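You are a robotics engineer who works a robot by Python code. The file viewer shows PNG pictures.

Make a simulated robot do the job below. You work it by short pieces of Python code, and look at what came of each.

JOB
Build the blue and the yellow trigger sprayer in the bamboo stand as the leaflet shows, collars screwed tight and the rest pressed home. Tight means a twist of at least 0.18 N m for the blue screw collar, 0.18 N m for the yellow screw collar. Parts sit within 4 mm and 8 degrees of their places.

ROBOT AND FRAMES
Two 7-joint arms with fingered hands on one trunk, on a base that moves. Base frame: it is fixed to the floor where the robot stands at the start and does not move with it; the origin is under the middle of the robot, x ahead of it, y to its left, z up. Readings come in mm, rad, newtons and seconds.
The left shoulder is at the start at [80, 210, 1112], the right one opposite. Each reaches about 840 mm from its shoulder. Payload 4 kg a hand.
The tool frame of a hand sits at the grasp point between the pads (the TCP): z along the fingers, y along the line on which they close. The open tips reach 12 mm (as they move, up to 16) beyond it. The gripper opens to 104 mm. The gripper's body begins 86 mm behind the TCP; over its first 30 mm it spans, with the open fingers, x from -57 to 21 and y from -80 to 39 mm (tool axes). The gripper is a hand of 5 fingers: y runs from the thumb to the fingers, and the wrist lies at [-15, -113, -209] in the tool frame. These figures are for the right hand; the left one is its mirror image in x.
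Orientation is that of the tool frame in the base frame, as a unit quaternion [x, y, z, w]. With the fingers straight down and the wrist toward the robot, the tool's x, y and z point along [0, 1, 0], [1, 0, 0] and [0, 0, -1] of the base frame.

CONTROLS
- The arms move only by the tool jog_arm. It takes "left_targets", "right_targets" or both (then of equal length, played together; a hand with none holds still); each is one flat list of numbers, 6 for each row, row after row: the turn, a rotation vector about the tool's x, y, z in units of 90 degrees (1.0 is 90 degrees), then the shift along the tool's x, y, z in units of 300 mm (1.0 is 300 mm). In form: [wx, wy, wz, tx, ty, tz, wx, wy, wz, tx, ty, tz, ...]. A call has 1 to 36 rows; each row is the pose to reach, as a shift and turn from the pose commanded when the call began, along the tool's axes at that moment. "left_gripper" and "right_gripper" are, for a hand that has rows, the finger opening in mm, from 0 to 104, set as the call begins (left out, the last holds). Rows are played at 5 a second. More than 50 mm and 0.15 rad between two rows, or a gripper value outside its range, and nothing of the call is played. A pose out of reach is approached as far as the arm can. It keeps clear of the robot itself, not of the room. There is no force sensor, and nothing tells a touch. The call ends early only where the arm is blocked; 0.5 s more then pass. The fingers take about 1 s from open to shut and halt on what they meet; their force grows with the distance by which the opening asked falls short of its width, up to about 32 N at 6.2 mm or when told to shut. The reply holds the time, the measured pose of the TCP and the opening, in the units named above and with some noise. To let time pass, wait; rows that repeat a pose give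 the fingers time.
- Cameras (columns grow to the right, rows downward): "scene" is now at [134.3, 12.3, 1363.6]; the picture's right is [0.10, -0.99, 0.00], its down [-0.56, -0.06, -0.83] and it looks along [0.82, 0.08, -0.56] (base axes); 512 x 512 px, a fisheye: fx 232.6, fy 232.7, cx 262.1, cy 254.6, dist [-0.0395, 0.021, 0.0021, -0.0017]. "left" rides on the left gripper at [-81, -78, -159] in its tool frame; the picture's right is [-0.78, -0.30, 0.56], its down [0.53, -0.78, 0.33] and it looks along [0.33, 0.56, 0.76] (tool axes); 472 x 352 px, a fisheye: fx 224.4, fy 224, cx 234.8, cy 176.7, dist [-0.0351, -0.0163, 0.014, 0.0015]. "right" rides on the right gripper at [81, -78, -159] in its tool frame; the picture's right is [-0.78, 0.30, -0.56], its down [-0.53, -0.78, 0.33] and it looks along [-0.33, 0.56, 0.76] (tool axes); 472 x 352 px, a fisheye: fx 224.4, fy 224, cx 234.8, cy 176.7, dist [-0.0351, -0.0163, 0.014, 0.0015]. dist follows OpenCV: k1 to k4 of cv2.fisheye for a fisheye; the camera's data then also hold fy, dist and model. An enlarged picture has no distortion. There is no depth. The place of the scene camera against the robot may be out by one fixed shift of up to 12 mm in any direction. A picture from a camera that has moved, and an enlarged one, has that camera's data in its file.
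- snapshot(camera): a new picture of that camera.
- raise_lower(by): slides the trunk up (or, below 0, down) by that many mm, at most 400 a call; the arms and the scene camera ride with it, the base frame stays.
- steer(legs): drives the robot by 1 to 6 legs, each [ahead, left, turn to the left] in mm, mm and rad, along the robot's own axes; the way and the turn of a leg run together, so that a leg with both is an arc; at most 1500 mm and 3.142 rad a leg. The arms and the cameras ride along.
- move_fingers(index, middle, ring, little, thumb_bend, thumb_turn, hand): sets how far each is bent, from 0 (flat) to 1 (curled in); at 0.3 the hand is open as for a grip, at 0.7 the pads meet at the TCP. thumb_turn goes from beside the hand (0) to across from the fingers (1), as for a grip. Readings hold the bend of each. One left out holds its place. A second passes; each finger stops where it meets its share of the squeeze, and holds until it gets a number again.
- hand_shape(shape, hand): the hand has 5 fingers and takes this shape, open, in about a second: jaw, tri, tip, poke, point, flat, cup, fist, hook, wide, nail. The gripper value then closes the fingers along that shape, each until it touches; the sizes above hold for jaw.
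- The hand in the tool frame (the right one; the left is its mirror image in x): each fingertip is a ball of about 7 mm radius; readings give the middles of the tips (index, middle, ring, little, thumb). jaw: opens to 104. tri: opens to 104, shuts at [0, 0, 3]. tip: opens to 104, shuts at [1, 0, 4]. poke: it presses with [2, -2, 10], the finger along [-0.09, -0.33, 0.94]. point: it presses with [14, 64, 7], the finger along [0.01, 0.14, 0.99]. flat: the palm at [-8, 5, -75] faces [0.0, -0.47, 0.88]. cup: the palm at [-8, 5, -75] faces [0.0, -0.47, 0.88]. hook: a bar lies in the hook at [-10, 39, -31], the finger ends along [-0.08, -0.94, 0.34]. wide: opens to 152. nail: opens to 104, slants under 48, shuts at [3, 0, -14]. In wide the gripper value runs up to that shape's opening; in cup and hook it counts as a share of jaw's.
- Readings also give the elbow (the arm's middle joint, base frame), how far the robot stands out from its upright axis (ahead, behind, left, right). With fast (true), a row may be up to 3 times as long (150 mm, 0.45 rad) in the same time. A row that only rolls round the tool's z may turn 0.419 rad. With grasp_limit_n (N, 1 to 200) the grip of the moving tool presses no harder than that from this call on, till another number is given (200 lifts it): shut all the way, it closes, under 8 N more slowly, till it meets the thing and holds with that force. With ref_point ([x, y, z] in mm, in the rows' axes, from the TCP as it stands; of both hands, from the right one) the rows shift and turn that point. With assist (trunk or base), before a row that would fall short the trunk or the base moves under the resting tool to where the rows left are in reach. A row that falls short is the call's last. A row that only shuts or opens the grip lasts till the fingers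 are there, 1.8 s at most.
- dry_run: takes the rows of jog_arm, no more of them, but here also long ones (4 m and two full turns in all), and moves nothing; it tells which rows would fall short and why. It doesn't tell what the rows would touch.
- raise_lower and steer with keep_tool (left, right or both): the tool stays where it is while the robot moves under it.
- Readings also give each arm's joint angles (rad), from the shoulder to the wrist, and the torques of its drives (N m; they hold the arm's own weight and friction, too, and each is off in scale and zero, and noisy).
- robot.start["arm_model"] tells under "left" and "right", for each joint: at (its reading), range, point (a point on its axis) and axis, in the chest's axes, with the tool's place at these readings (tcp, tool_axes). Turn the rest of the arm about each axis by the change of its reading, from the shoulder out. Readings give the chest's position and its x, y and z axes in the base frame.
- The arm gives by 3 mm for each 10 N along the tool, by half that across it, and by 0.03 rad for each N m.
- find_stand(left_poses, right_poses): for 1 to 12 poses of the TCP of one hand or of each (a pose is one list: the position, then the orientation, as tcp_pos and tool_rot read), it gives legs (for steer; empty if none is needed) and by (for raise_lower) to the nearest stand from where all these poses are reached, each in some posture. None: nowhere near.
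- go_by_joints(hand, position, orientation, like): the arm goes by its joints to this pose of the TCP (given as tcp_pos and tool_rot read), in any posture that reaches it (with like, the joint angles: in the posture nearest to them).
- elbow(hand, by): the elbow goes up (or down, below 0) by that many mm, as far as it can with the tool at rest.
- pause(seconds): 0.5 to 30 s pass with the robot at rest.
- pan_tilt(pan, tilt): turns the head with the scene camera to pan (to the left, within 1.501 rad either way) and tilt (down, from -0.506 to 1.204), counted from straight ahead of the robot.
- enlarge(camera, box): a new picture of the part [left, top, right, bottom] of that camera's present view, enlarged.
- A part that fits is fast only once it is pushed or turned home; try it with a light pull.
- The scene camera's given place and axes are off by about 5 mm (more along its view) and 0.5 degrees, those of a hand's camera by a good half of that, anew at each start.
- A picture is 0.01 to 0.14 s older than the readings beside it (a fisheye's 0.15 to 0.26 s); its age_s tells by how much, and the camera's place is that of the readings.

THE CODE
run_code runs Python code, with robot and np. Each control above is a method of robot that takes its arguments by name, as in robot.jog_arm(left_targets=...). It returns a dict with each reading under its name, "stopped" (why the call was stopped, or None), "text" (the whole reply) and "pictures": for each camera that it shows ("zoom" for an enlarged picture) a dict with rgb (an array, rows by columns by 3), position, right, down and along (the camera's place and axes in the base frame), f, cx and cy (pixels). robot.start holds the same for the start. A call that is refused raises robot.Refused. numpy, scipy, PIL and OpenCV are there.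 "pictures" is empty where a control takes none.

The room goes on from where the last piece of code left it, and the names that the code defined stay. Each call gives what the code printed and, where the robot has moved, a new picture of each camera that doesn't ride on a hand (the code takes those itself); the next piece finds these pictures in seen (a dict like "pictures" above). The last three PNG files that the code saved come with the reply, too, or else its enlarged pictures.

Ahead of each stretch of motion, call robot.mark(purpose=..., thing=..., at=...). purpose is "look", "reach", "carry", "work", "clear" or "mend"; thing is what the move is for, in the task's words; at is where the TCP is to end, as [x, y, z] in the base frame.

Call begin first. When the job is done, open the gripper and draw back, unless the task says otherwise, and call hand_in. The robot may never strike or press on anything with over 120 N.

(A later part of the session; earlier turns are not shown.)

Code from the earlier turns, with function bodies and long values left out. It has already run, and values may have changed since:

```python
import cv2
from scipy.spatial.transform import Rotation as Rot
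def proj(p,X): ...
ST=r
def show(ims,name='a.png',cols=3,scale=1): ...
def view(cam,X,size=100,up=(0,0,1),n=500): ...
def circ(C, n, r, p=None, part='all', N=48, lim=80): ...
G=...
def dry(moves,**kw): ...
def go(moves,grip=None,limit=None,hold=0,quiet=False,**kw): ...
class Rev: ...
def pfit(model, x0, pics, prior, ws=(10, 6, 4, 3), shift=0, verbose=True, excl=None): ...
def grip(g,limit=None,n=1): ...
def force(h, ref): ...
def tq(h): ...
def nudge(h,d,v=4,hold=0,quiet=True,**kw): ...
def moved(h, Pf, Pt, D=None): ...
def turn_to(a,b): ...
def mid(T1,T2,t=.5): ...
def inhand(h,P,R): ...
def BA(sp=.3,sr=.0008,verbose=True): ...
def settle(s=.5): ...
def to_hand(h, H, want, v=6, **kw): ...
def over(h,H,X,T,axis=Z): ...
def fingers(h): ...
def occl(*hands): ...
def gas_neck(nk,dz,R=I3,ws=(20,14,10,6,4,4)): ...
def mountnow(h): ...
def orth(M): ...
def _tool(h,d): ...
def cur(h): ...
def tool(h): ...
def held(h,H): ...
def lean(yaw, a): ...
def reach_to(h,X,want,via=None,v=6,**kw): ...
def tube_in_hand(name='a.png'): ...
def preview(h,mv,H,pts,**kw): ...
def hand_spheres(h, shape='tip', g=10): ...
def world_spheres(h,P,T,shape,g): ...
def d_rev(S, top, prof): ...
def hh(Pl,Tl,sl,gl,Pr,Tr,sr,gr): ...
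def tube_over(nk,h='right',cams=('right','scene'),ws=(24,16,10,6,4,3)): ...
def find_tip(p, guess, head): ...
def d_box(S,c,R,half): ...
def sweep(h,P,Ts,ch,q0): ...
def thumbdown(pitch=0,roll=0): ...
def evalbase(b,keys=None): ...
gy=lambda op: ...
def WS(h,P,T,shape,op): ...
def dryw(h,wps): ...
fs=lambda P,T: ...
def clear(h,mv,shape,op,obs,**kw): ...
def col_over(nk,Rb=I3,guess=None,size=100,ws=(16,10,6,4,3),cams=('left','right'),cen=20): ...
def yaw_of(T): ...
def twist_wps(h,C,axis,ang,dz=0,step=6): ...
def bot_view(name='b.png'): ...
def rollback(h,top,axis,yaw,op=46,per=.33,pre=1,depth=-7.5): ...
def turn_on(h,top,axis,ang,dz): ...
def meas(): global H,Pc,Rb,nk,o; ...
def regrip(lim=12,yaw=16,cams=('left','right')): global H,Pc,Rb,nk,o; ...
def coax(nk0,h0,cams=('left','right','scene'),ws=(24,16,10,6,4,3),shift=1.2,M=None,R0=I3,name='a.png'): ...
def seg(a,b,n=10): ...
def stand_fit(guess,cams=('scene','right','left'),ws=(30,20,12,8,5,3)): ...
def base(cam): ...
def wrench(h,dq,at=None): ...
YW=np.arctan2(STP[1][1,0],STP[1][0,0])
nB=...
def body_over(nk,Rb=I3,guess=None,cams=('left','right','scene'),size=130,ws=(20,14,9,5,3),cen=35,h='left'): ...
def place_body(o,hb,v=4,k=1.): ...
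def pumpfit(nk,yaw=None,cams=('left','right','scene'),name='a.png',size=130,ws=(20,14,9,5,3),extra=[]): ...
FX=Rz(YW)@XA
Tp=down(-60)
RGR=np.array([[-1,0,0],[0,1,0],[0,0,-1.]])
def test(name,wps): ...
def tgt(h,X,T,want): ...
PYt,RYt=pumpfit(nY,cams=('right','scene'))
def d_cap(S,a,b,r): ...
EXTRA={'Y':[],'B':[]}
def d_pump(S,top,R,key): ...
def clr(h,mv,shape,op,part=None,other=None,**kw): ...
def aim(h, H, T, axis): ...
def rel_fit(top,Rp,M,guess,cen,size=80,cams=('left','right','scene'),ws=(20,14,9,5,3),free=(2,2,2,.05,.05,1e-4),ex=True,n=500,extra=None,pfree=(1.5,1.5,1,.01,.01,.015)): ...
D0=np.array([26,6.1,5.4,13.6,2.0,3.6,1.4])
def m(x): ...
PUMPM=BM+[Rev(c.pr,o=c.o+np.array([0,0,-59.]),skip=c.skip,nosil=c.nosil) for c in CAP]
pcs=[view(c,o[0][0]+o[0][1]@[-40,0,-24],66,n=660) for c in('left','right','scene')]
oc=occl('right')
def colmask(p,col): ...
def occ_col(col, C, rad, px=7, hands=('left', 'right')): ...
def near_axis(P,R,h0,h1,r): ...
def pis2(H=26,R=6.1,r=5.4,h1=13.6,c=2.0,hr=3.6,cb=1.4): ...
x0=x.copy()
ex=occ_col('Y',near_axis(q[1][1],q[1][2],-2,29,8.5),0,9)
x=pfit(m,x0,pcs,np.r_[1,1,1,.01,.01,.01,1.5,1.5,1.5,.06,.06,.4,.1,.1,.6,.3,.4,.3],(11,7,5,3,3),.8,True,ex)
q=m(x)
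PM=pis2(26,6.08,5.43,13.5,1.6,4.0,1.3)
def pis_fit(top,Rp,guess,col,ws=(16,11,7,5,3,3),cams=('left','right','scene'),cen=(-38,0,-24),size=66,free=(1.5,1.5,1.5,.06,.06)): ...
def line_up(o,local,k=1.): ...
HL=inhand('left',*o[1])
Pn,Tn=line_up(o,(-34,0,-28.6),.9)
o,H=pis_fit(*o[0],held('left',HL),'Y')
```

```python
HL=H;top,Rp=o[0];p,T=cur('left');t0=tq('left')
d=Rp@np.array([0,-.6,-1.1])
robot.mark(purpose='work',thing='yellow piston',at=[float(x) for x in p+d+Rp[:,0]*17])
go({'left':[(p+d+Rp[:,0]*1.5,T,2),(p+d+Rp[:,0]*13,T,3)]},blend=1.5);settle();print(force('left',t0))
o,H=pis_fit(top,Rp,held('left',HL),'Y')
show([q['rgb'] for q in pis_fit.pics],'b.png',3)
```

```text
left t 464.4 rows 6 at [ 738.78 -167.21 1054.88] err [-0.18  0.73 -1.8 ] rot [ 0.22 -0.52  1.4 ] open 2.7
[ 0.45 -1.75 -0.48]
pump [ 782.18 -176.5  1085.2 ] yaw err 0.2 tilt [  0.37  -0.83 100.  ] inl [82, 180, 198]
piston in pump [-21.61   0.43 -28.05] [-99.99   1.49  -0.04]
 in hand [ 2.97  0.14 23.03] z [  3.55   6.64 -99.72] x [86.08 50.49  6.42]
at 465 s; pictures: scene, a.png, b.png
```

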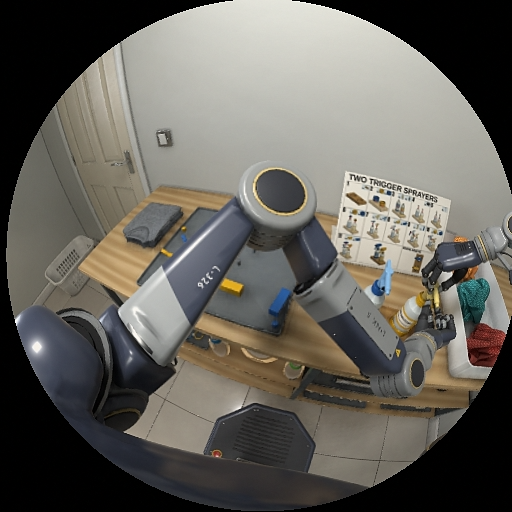

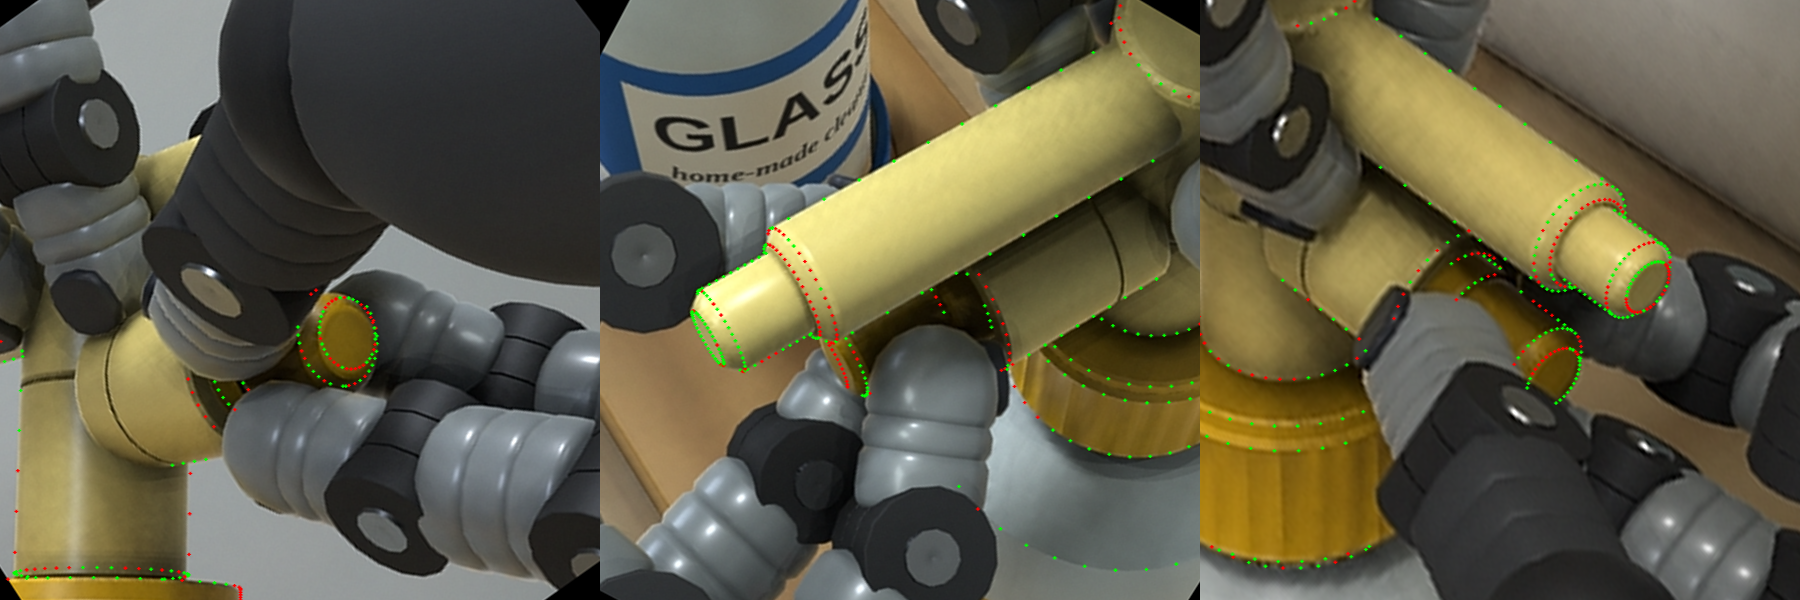

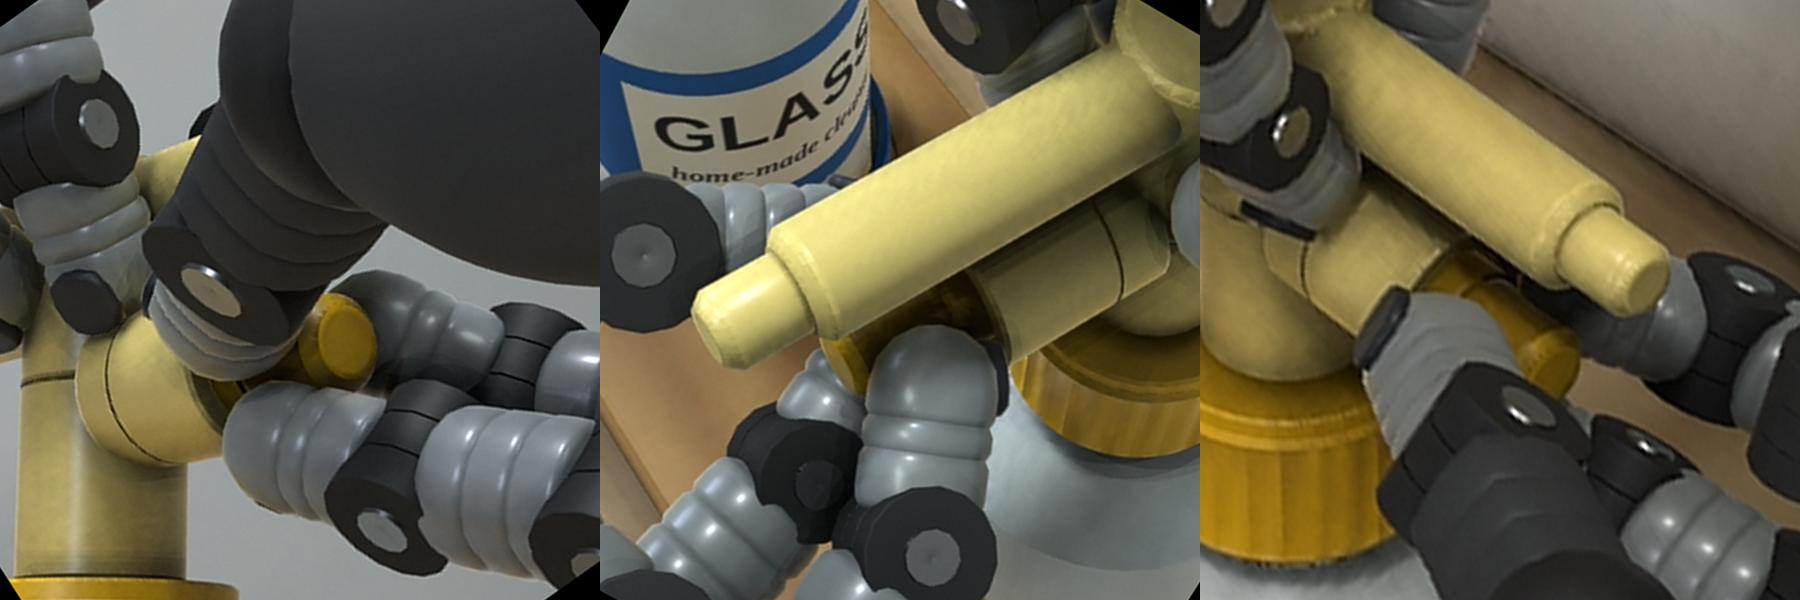

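```python
HL=H;top,Rp=o[0]
nudge('left',Rp@np.array([9,0,0]),v=3,hold=1)
o,H=pis_fit(top+Rp[:,0]*1,Rp,(top+Rp@np.array([-16.5,0,-28.6]),o[1][1]),'Y',free=(2.5,.5,.5,.02,.02),ws=(24,16,11,7,5,3))
show([q['rgb'] for q in pis_fit.pics],'b.png',3)
```

```text
left moved [ 4.58 -1.91  1.56] dF [-8.36  2.29  0.63] t 466.2
pump [ 784.52 -175.49 1085.86] yaw err 2.8 tilt [  0.4  -0.9 100. ] inl [86, 159, 199]
piston in pump [-19.97  -0.9  -28.9 ] [-99.66   8.22  -0.5 ]
 in hand [ 1.21  0.34 22.12] z [  2.23   5.9  -99.8 ] x [86.02 50.76  4.92]
at 466 s; pictures: scene, a.png, b.png
```

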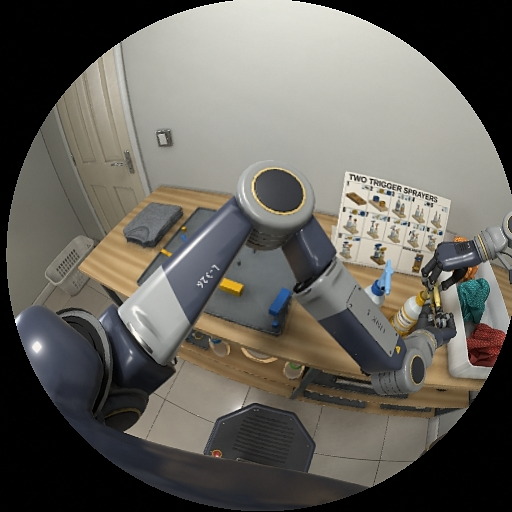

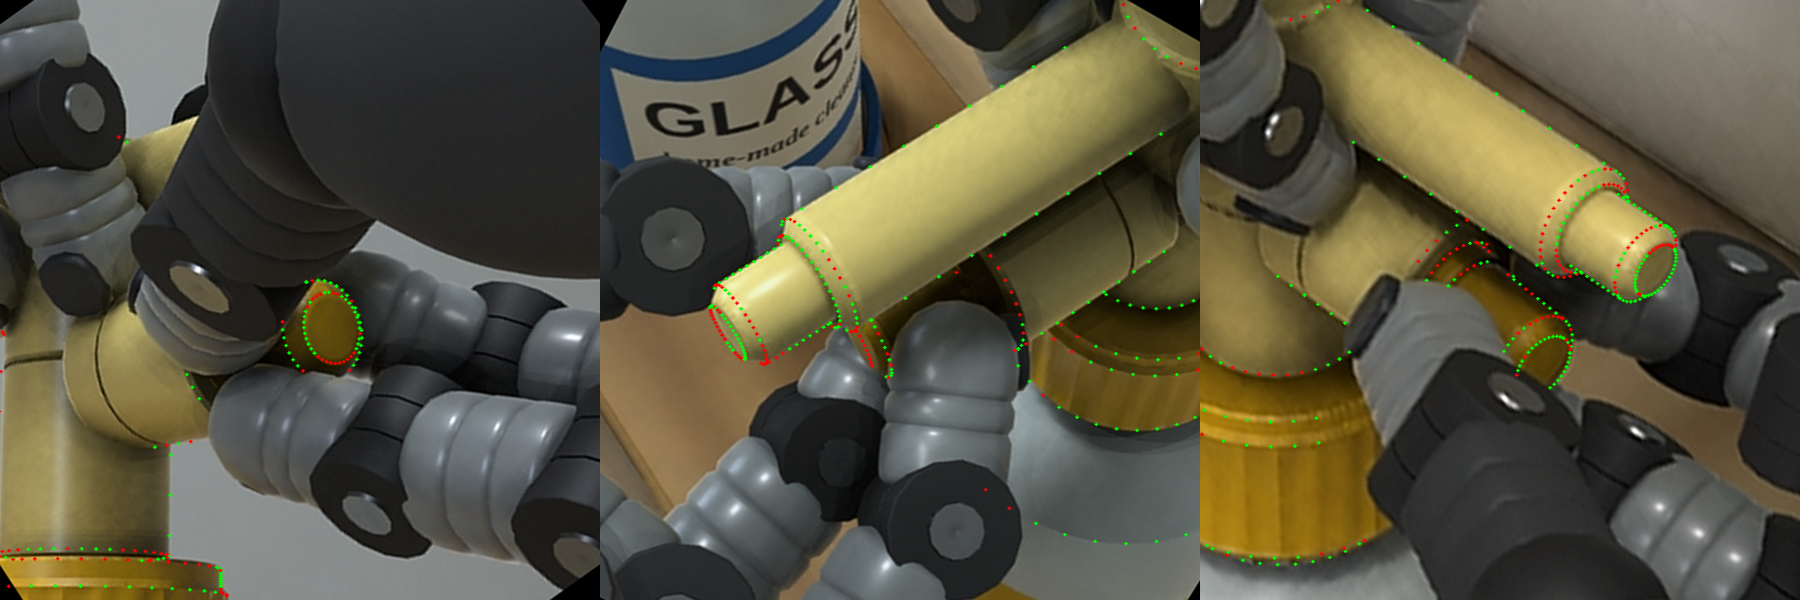

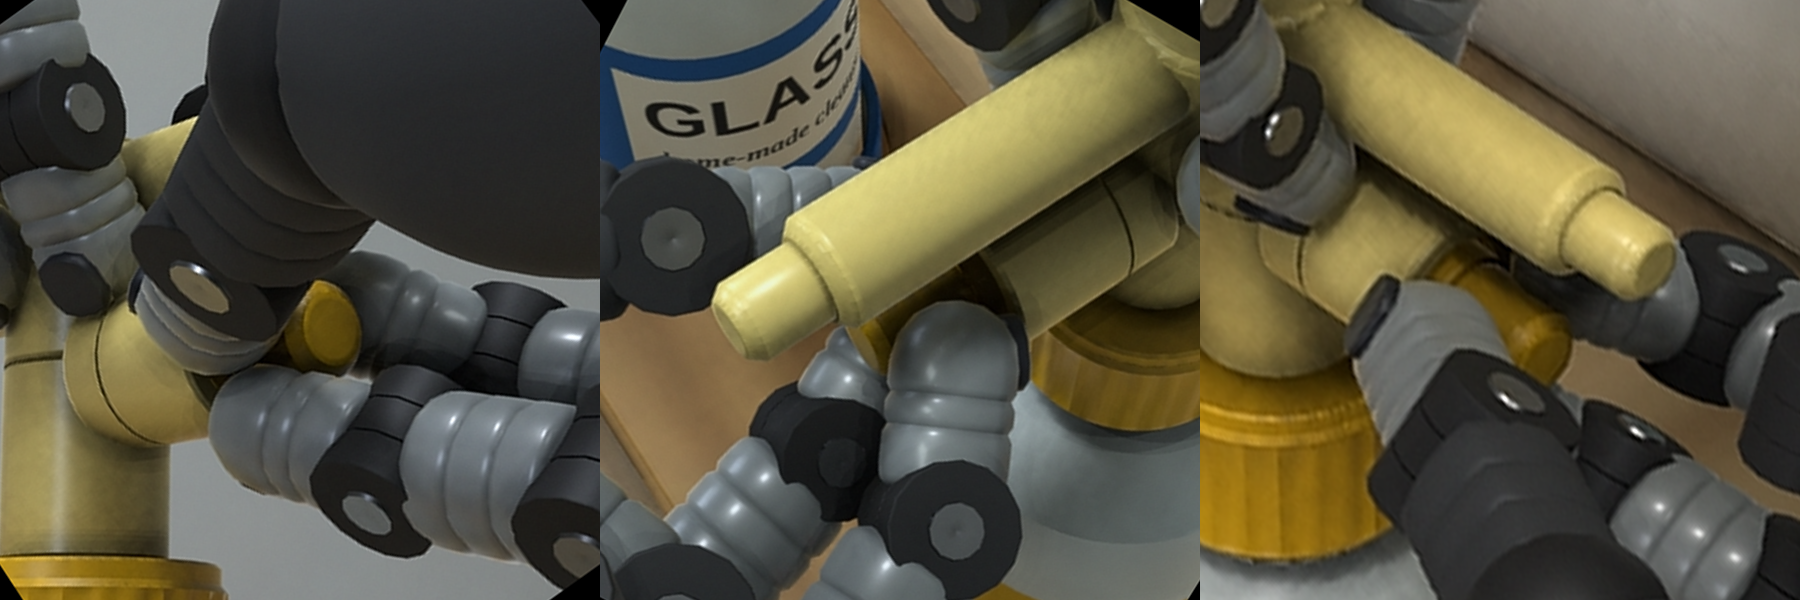

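```python
top,Rp=o[0]
nudge('left',Rp@np.array([-5,0,0]),v=6)
grip({'left':14},limit=200)
p,T=cur('left');Tq=aim('left',(None,np.diag([1,-1,-1.])),T,-FX)
end=top+Rp@np.array([-20-26-1.5,0,-28.6]);Pq=tgt('left',end,Tq,(0,1.5,14))
go({'left':[(Pq,Tq,6)]},w=.06);settle()
o,H=pis_fit(top-Rp[:,0]*1.5,Rp,(top+Rp@np.array([-21.5,0,-28.6]),o[1][1]),'Y',free=(2.5,.7,.7,.03,.03),ws=(24,16,11,7,5,3))
show([q['rgb'] for q in pis_fit.pics],'b.png',3)
```

```text
left moved [-1.19 -0.76 -0.33] dF [ 5.02 -1.45 -1.13] t 466.9
left t 468.2 open 13.9 tips [[-7.7, 12.6, 4.3], [8.6, 12.6, 4.4], [25.2, -4.5, -64.2], [37.4, -5.9, -69.9], [-1.2, -14.3, 3.4]] at [743.6, -170.0, 1056.6]
left t 469.7 rows 5 at [ 723.72 -168.31 1058.09] err [ 0.43  0.51 -0.05] rot [-2.17 -3.6   2.42] open 16.0
pump [ 781.79 -175.81 1085.7 ] yaw err -0.7 tilt [-0.81 -0.84 99.99] inl [131, 248, 232]
piston in pump [-20.33  -0.29 -28.27] [-99.33   3.34 -11.08]
 in hand [-0.7   0.91 38.14] z [-12.29   0.64 -99.24] x [ 85.57  50.72 -10.27]
at 470 s; pictures: scene, a.png, b.png
```

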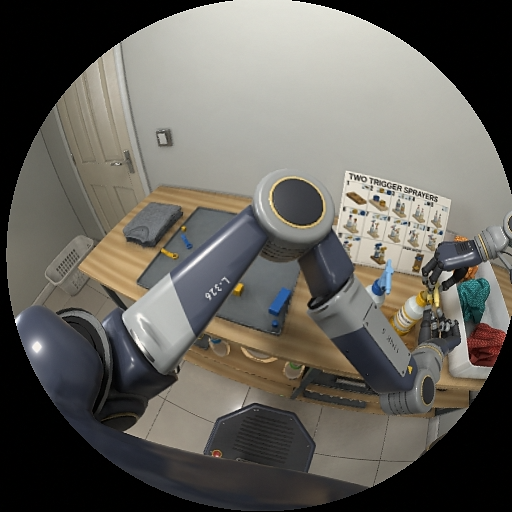

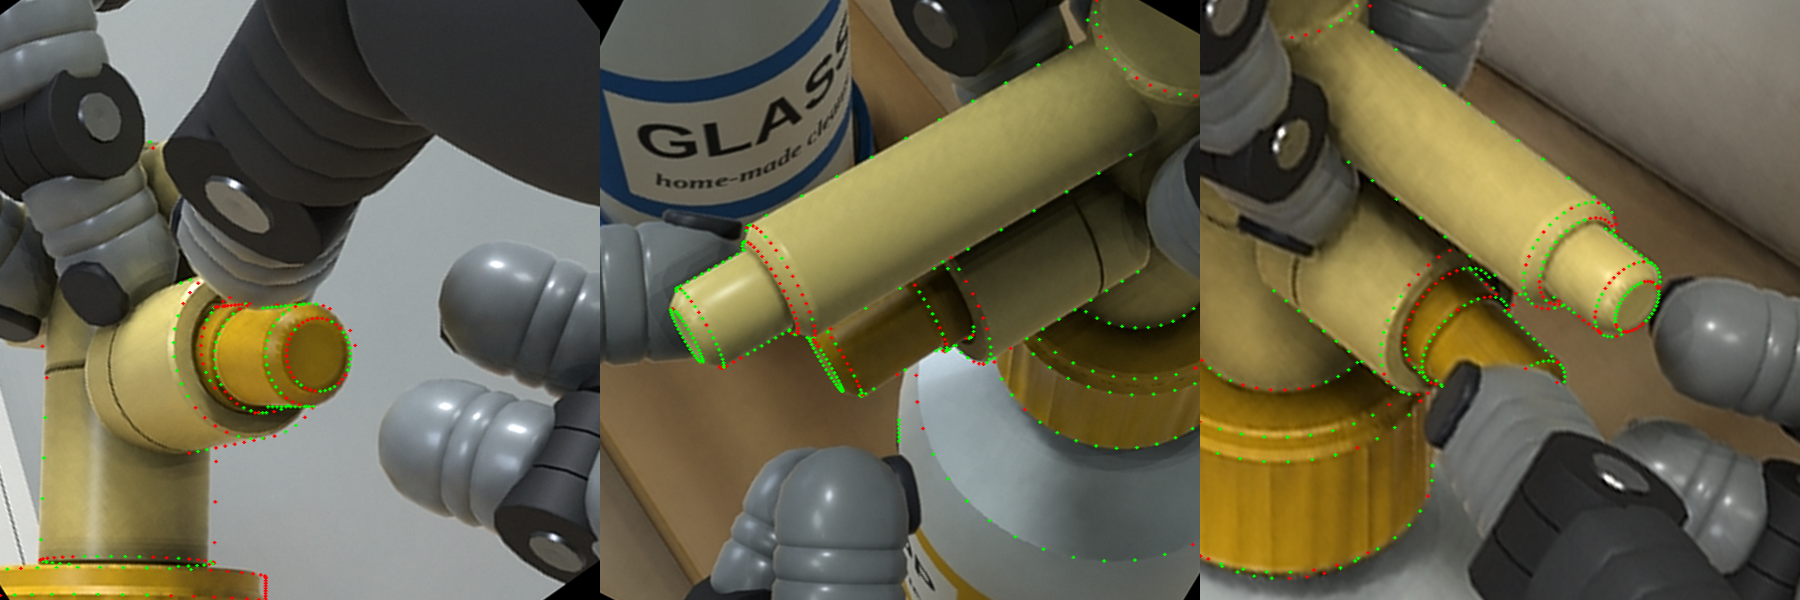

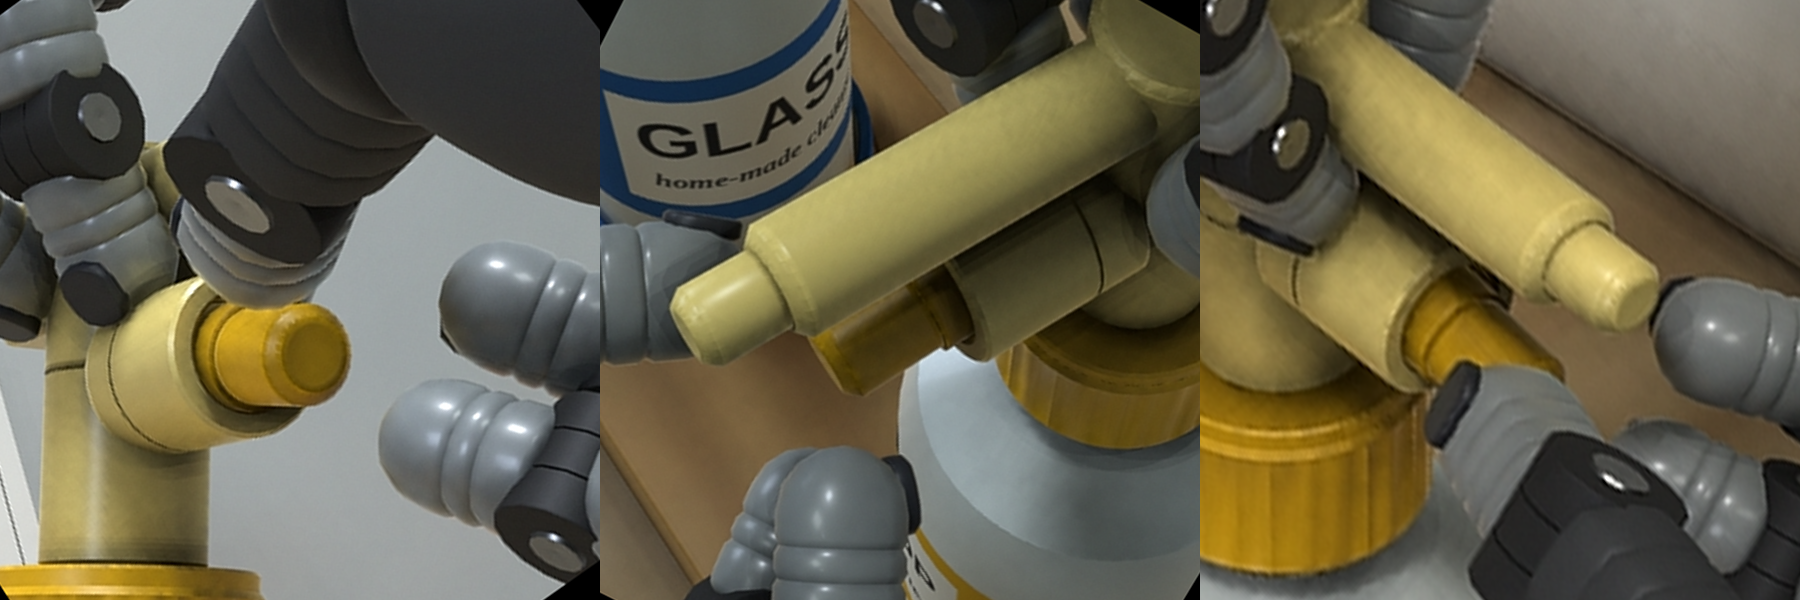

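```python
top,Rp=o[0];grip({'left':0})
p,T=cur('left');t0=tq('left');d=T@np.array([-2,0,0])
go({'left':[(p+d+Rp[:,0]*2,T,3),(p+d+Rp[:,0]*19,T,3.5)]},blend=2,hold=1);print(force('left',t0),ST['left_fingertips'])
o,H=pis_fit(top+Rp[:,0]*3,Rp,(top+Rp@np.array([-13,0,-28.6]),turn_to(o[1][1][:,2],-Rp[:,0])@o[1][1]),'Y',free=(2.5,.5,.5,.02,.02),ws=(24,16,11,7,5,3))
show([q['rgb'] for q in pis_fit.pics],'b.png',3)
```

```text
left t 471.5 open 0.0 tips [[-7.5, 3.3, 4.2], [8.8, 1.8, 3.0], [24.4, -7.0, -57.1], [36.8, -7.5, -62.8], [0.6, -4.0, 2.3]] at [724.9, -167.6, 1057.8]
left t 473.2 rows 8 at [ 735.19 -172.3  1055.39] err [-7.74 -2.45 -1.11] rot [ 1.45  3.45 -9.09] open 0.0
[-13.06   4.11   3.97] [[-8.4, 2.1, 4.3], [10.1, -1.6, 2.4], [26.0, -3.7, -66.0], [36.7, -5.9, -70.1], [0.1, 0.5, 0.4]]
pump [ 786.2  -177.01 1085.24] yaw err 1.4 tilt [ 1.34 -0.93 99.99] inl [108, 210, 246]
piston in pump [-16.47   0.47 -28.43] [-99.97   2.32   0.  ]
 in hand [ 0.6  -2.49 34.31] z [  1.68  -0.03 -99.99] x [86.2  50.66  1.44]
at 473 s; pictures: scene, a.png, b.png
```

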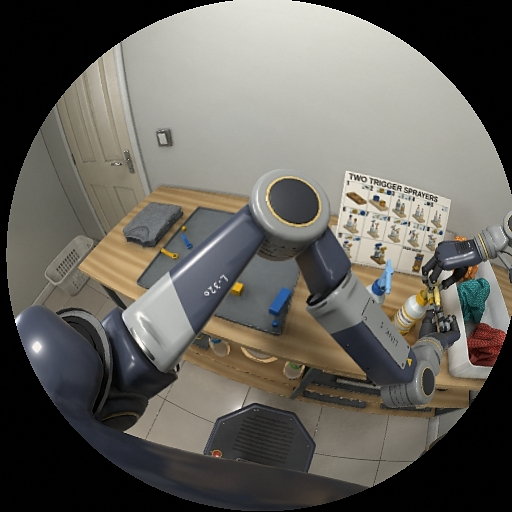

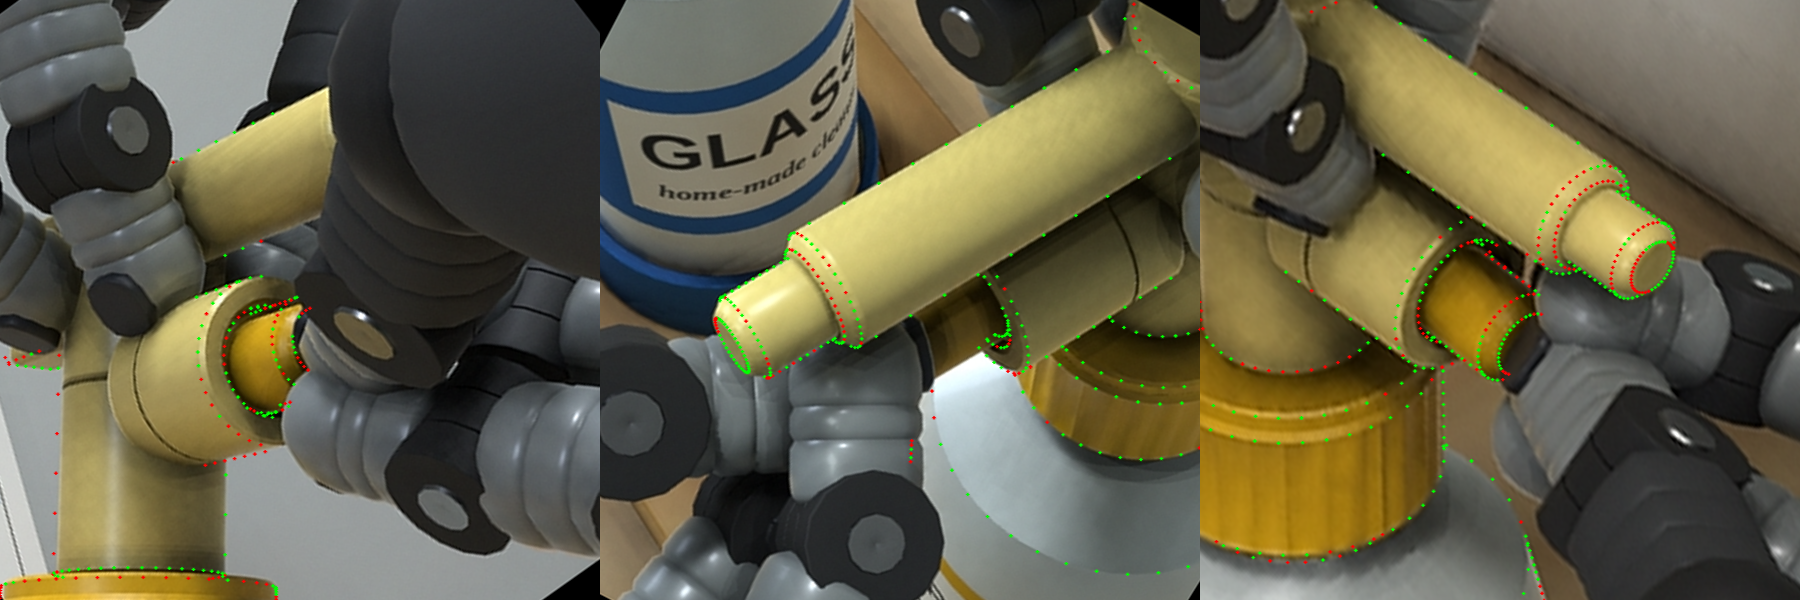

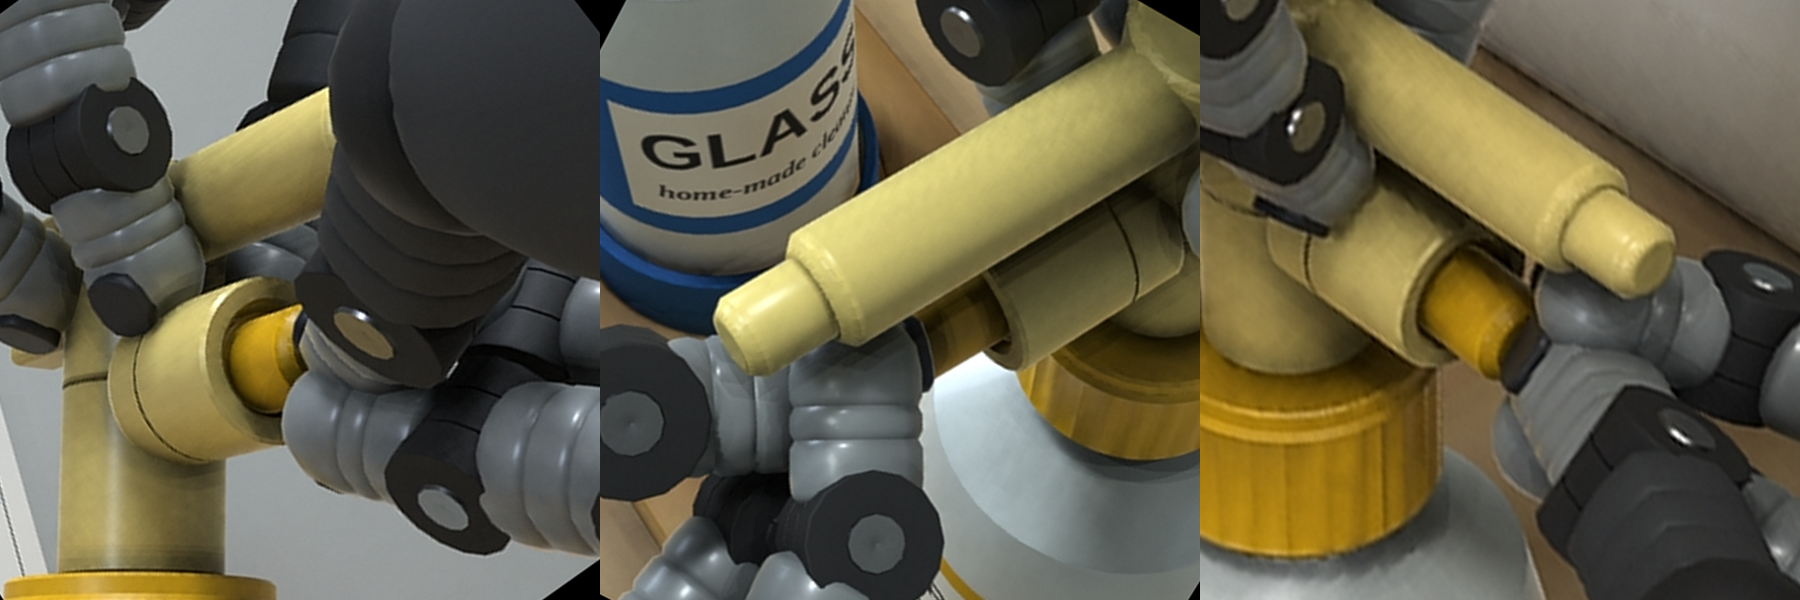

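```python
top,Rp=o[0]
ims=[]
for c in('left','right','scene'):
    p=view(c,top+Rp@np.array([-24,0,-28.6]),40,n=600);im=p['rgb'].copy();k=['left','right','scene'].index(c);sh=pfit.shift[2*k:2*k+2]
    for xx,col in((-30.7,(255,0,0)),(-17,(0,255,0)),(-15,(0,0,255))):
        X,_=circ(top+Rp@np.array([xx,0,-28.6]),Rp[:,0],9.83,N=60);nrm=X-(top+Rp@np.array([xx,0,-28.6]));v=((p['position']-X)*nrm).sum(1)>0
        for u in proj(p,X[v]+p['right']*sh[0]+p['down']*sh[1]): cv2.circle(im,(int(u[0]),int(u[1])),1,col,-1)
    ims.append(im)
show(ims,'a.png',3)
```

```text
at 473 s; pictures: a.png
```

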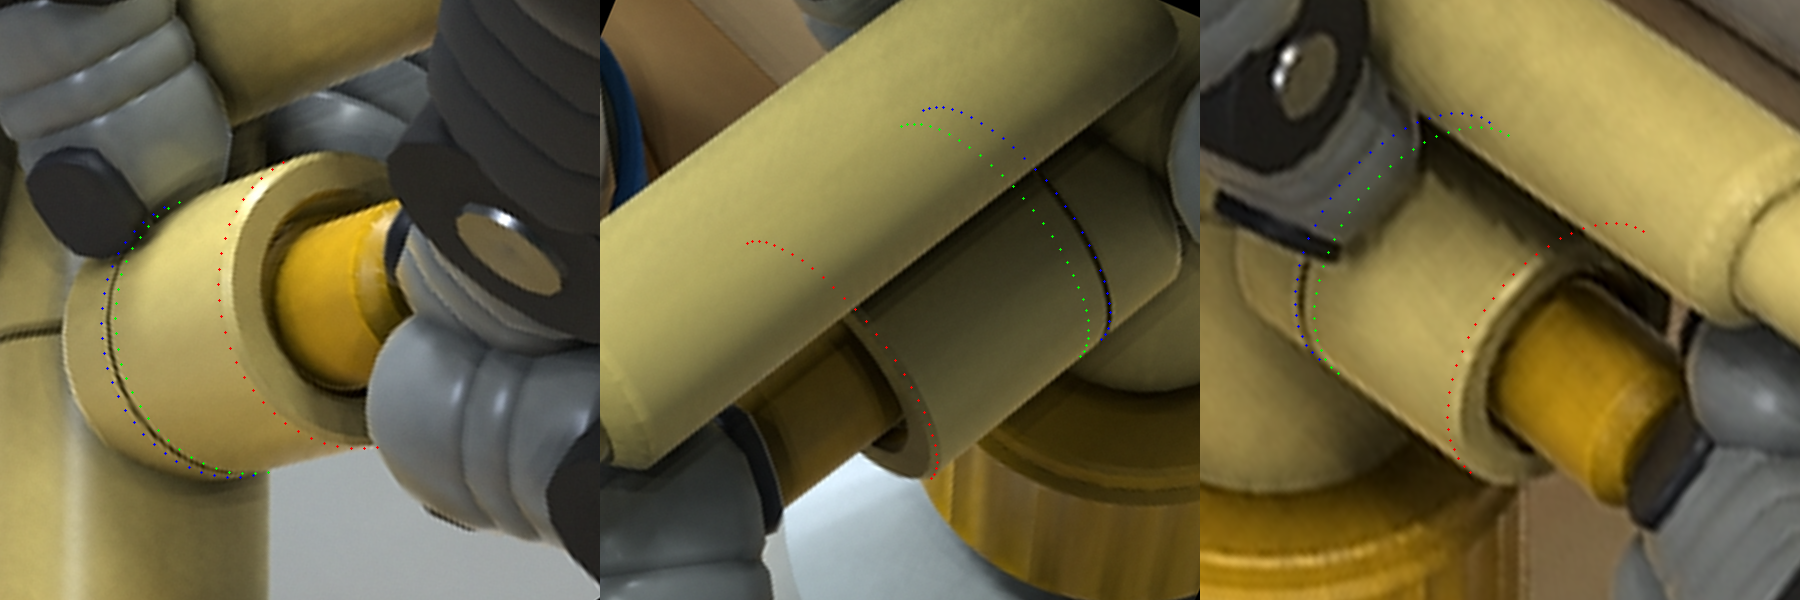

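```python
nudge('left',Rp@np.array([4.5,1,0]),v=3,hold=1);print(force('left',t0))
o,H=pis_fit(top+Rp[:,0]*1.5,Rp,(top+Rp@np.array([-14.6,0,-28.6]),o[1][1]),'Y',free=(2.5,.5,.5,.02,.02),ws=(20,14,11,7,5,3))
```

```text
left moved [1.09 0.43 1.91] dF [-4.15  0.95  0.4 ] t 473.9
[-17.22   5.15   4.35]
pump [ 786.96 -176.25 1085.82] yaw err 2.4 tilt [ 1.99 -1.1  99.97] inl [103, 215, 243]
piston in pump [-15.83  -0.61 -28.81] [-99.87   4.92  -1.24]
 in hand [-0.49 -0.98 34.44] z [  1.07   0.   -99.99] x [86.17 50.73  0.93]
at 474 s; pictures: scene, a.png
```

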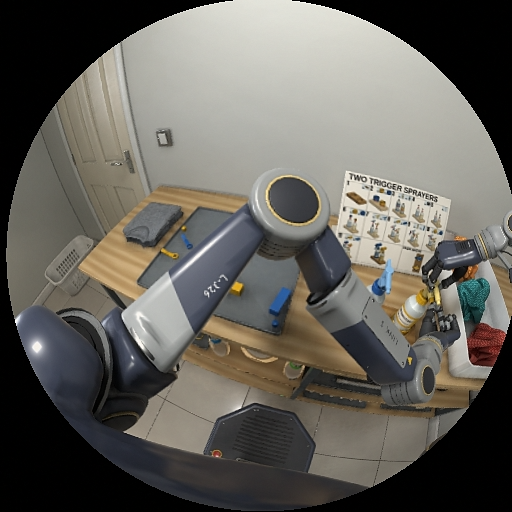

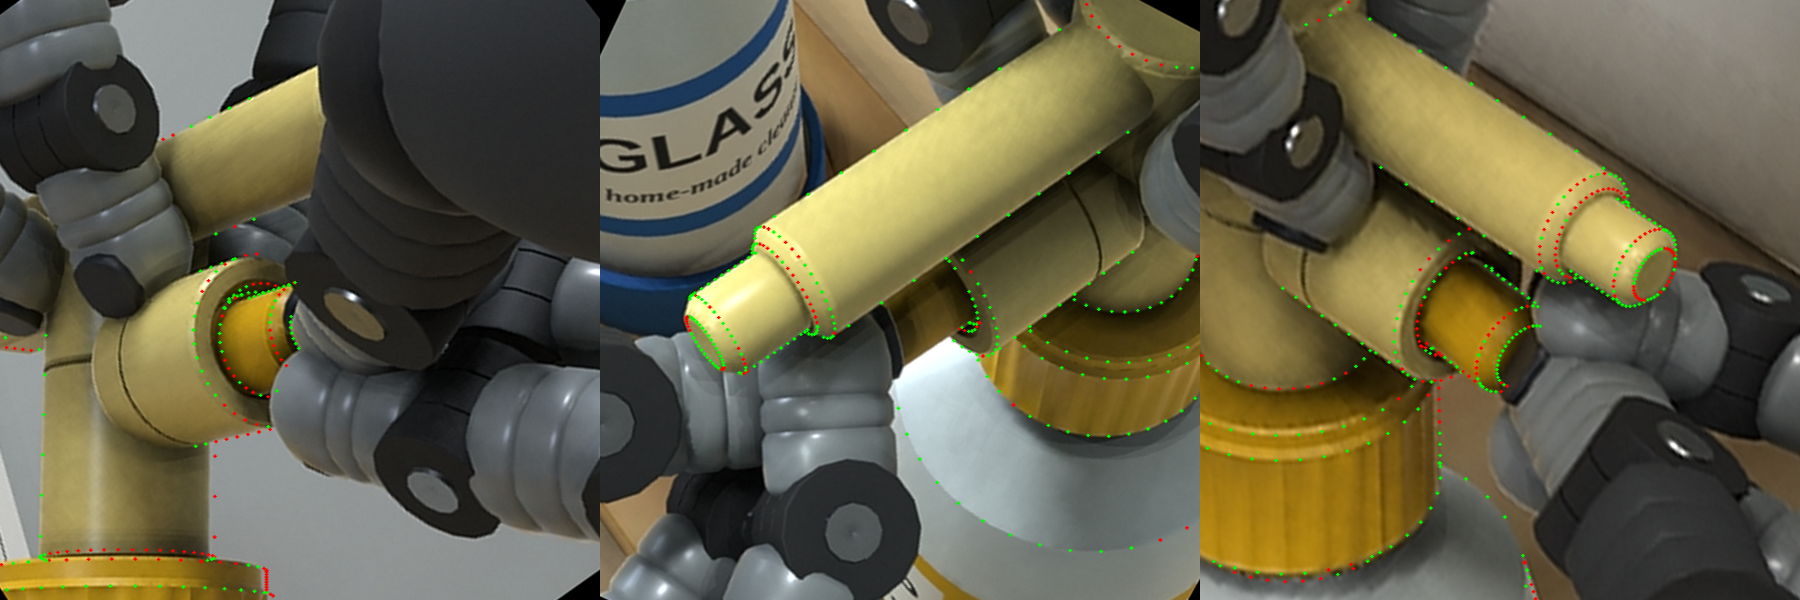

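```python
p,T=cur('left')
robot.mark(purpose='clear',thing='yellow piston',at=[float(x) for x in p-FX*45])
go({'left':[(p-FX*18+[0,1,0],T,8),(p-FX*56+[0,3,0],T,18)]},blend=8);settle()
o,H=pis_fit(PYt,RYt,(PYt+RYt@np.array([-16,0,-28.6]),turn_to(o[1][1][:,2],-RYt[:,0])@o[1][1]),'Y',free=(2.5,.7,.7,.04,.04),ws=(24,16,11,7,5,3))
show([q['rgb'] for q in pis_fit.pics],'b.png',3)
```

```text
left t 475.6 rows 6 at [ 691.2  -161.3  1055.39] err [10.51  0.84 -1.91] rot [-0.53 -2.23 12.06] open 0.0
pump [ 782.19 -176.42 1085.57] yaw err -2.5 tilt [-0.98 -1.1  99.99] inl [310, 246, 272]
piston in pump [-17.49   0.55 -28.72] [-99.95  -3.21   0.47]
 in hand [ 1.86  1.76 74.89] z [ -0.48  -1.02 -99.99] x [86.17 50.74 -0.93]
at 476 s; pictures: scene, a.png, b.png
```

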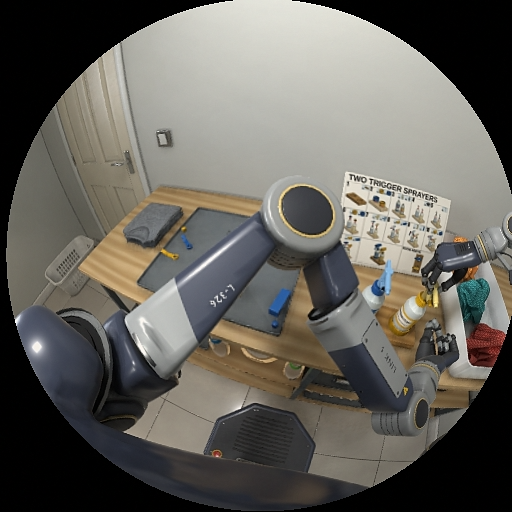

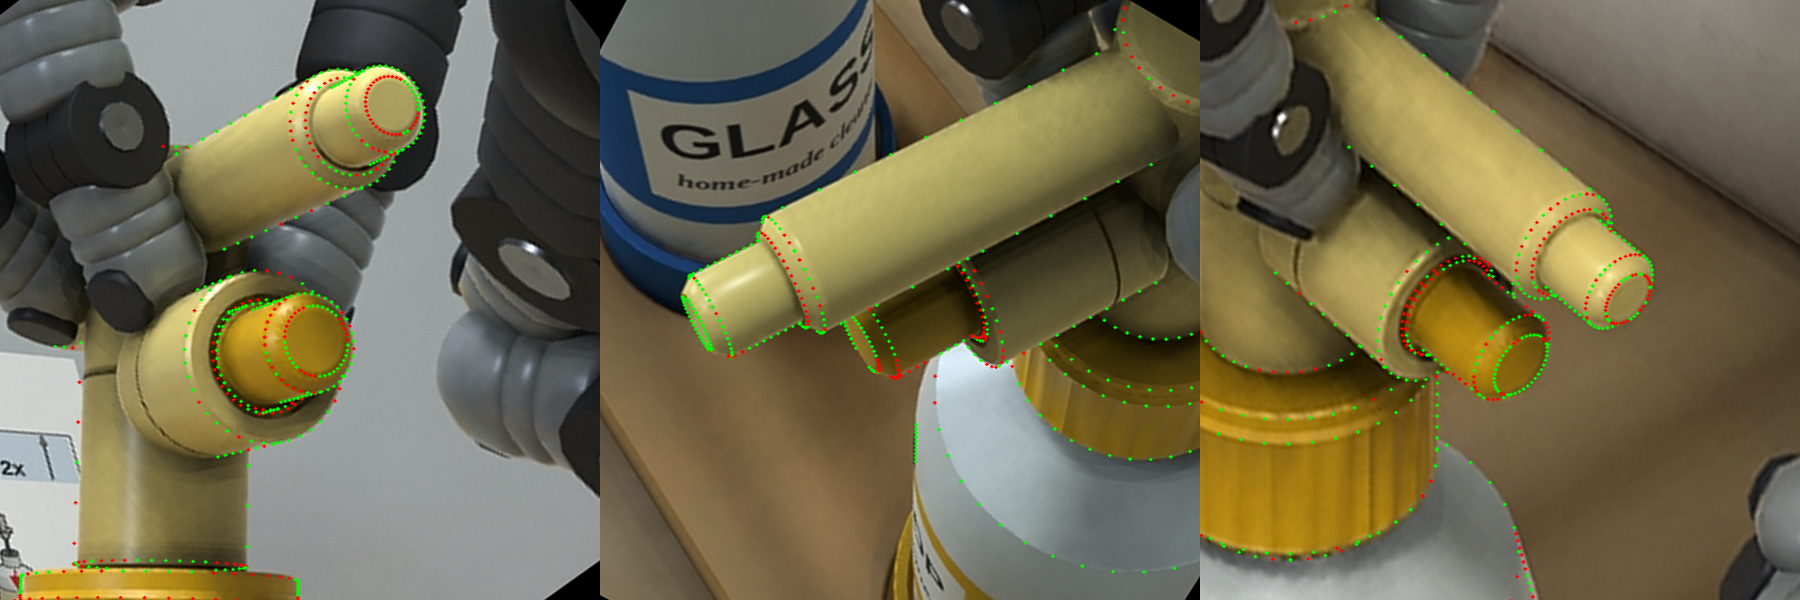

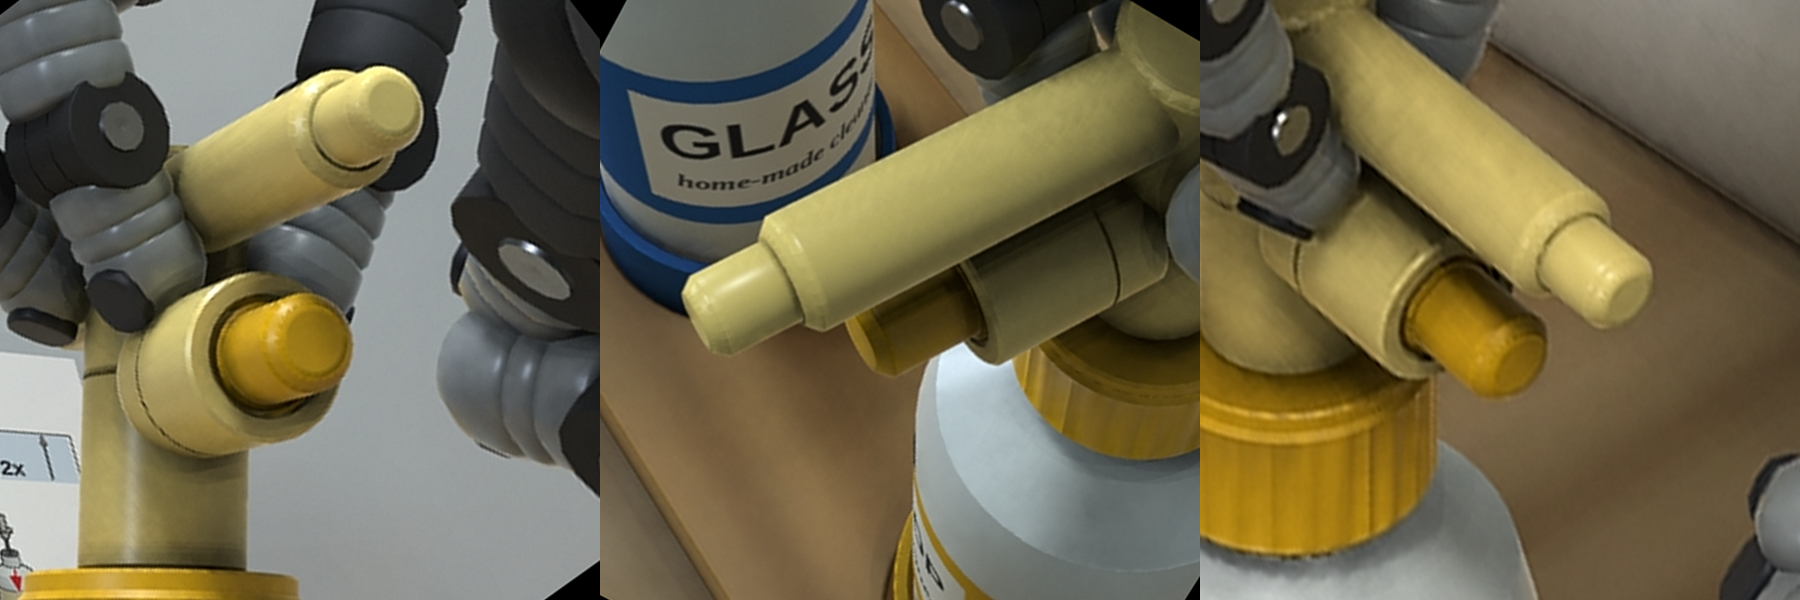

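```python
EXTRA['Y']=[((-38,0,-28.6),(-30,0,-28.6),5.5)]
grip({'right':40},limit=200)
bp=np.r_[G['bpis'][:2],865.1]+[-1,1.5,0];p,T=cur('left');pr,Tr=cur('right')
PBt,RBt=pumpfit(nB,cams=('right','scene'),name=None)
Th=RBt@RGR;Ph=tgt('right',PBt,Th,(-1.5,0.3,-9.5))
mv={'left':[(np.array([668,-105,1080.]),mid(T,Tp,.08),25),(np.array([700,15,1135.]),mid(T,Tp,.4)),(np.array([810,210,1080.]),mid(T,Tp,.75)),(bp+[-5,-15,110],Tp),(bp+[0,0,52],Tp,16)],
    'right':[(pr+[0,0,42],Tr,14),(Ph+[0,0,45],Th,20),(Ph+[0,0,24],Th,10)]}
clr('left',mv,'tri',26,other=('tri',40),blend=25);clr('right',mv,'tri',40,blend=25);r=dry(mv,blend=25)
```

```text
right t 478.3 open 40.3 tips [[9.1, 27.0, 4.1], [-9.3, 27.4, 4.0], [-25.1, -6.8, -56.1], [-35.5, -7.1, -61.8], [0.7, -28.8, 2.8]] at [778.3, -173.2, 1072.9]
neck [ 796.23  -49.24 1025.38] top [ 796.24  -49.19 1084.38] axis [  0.01   0.1  100.  ] yaw err -1.2 inl [429, 414]
Y [30, 36, 50, 68, 88, 109, 133, 158, 182, 210, 240, 271, 305, 338, 367, 397, 430, 464, 487, 493, 497, 501, 503]
B [91, 78, 67, 55, 50, 45, 48, 58, 72, 94, 119, 150, 183, 215, 246, 274, 306, 339, 362, 368, 371, 375, 377]
hand [67, 80, 86, 89, 92, 99, 106, 110, 118, 129, 145, 166, 187, 213, 241, 270, 301, 333, 356, 364, 370, 377, 380]
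low [997, 1010, 1025, 1048, 1073, 1092, 1104, 1111, 1104, 1096, 1087, 1079, 1070, 1056, 1036, 1017, 997, 977, 956, 943, 928, 913, 906]
Y [9, 9, 10, 13, 16, 18, 18, 17, 17, 20, 24, 30, 37, 45, 53, 62, 71, 80, 84, 84, 83, 81, 80]
B [74, 75, 77, 79, 80, 79, 75, 67, 58, 50, 43, 36, 29, 25, 22, 21, 23, 26, 26, 23, 20, 16, 15]
low [1065, 1072, 1078, 1085, 1092, 1098, 1103, 1104, 1105, 1105, 1105, 1106, 1106, 1107, 1107, 1107, 1108, 1108, 1104, 1099, 1095, 1090, 1087]
23 rows: every row is in reach
left fingertips at the last pose, as now bent (base frame): [[864.0, 391.0, 915.0], [878.0, 403.0, 917.0], [890.0, 413.0, 985.0], [899.0, 420.0, 990.0], [871.0, 396.0, 919.0]]
right fingertips at the last pose, as now bent (base frame): [[789.0, -19.0, 1096.0], [807.0, -21.0, 1096.0], [818.0, -57.0, 1156.0], [828.0, -60.0, 1162.0], [790.0, -76.0, 1097.0]]
at 478 s; pictures: scene, 1924_zoom.png, 1926_zoom.png
```

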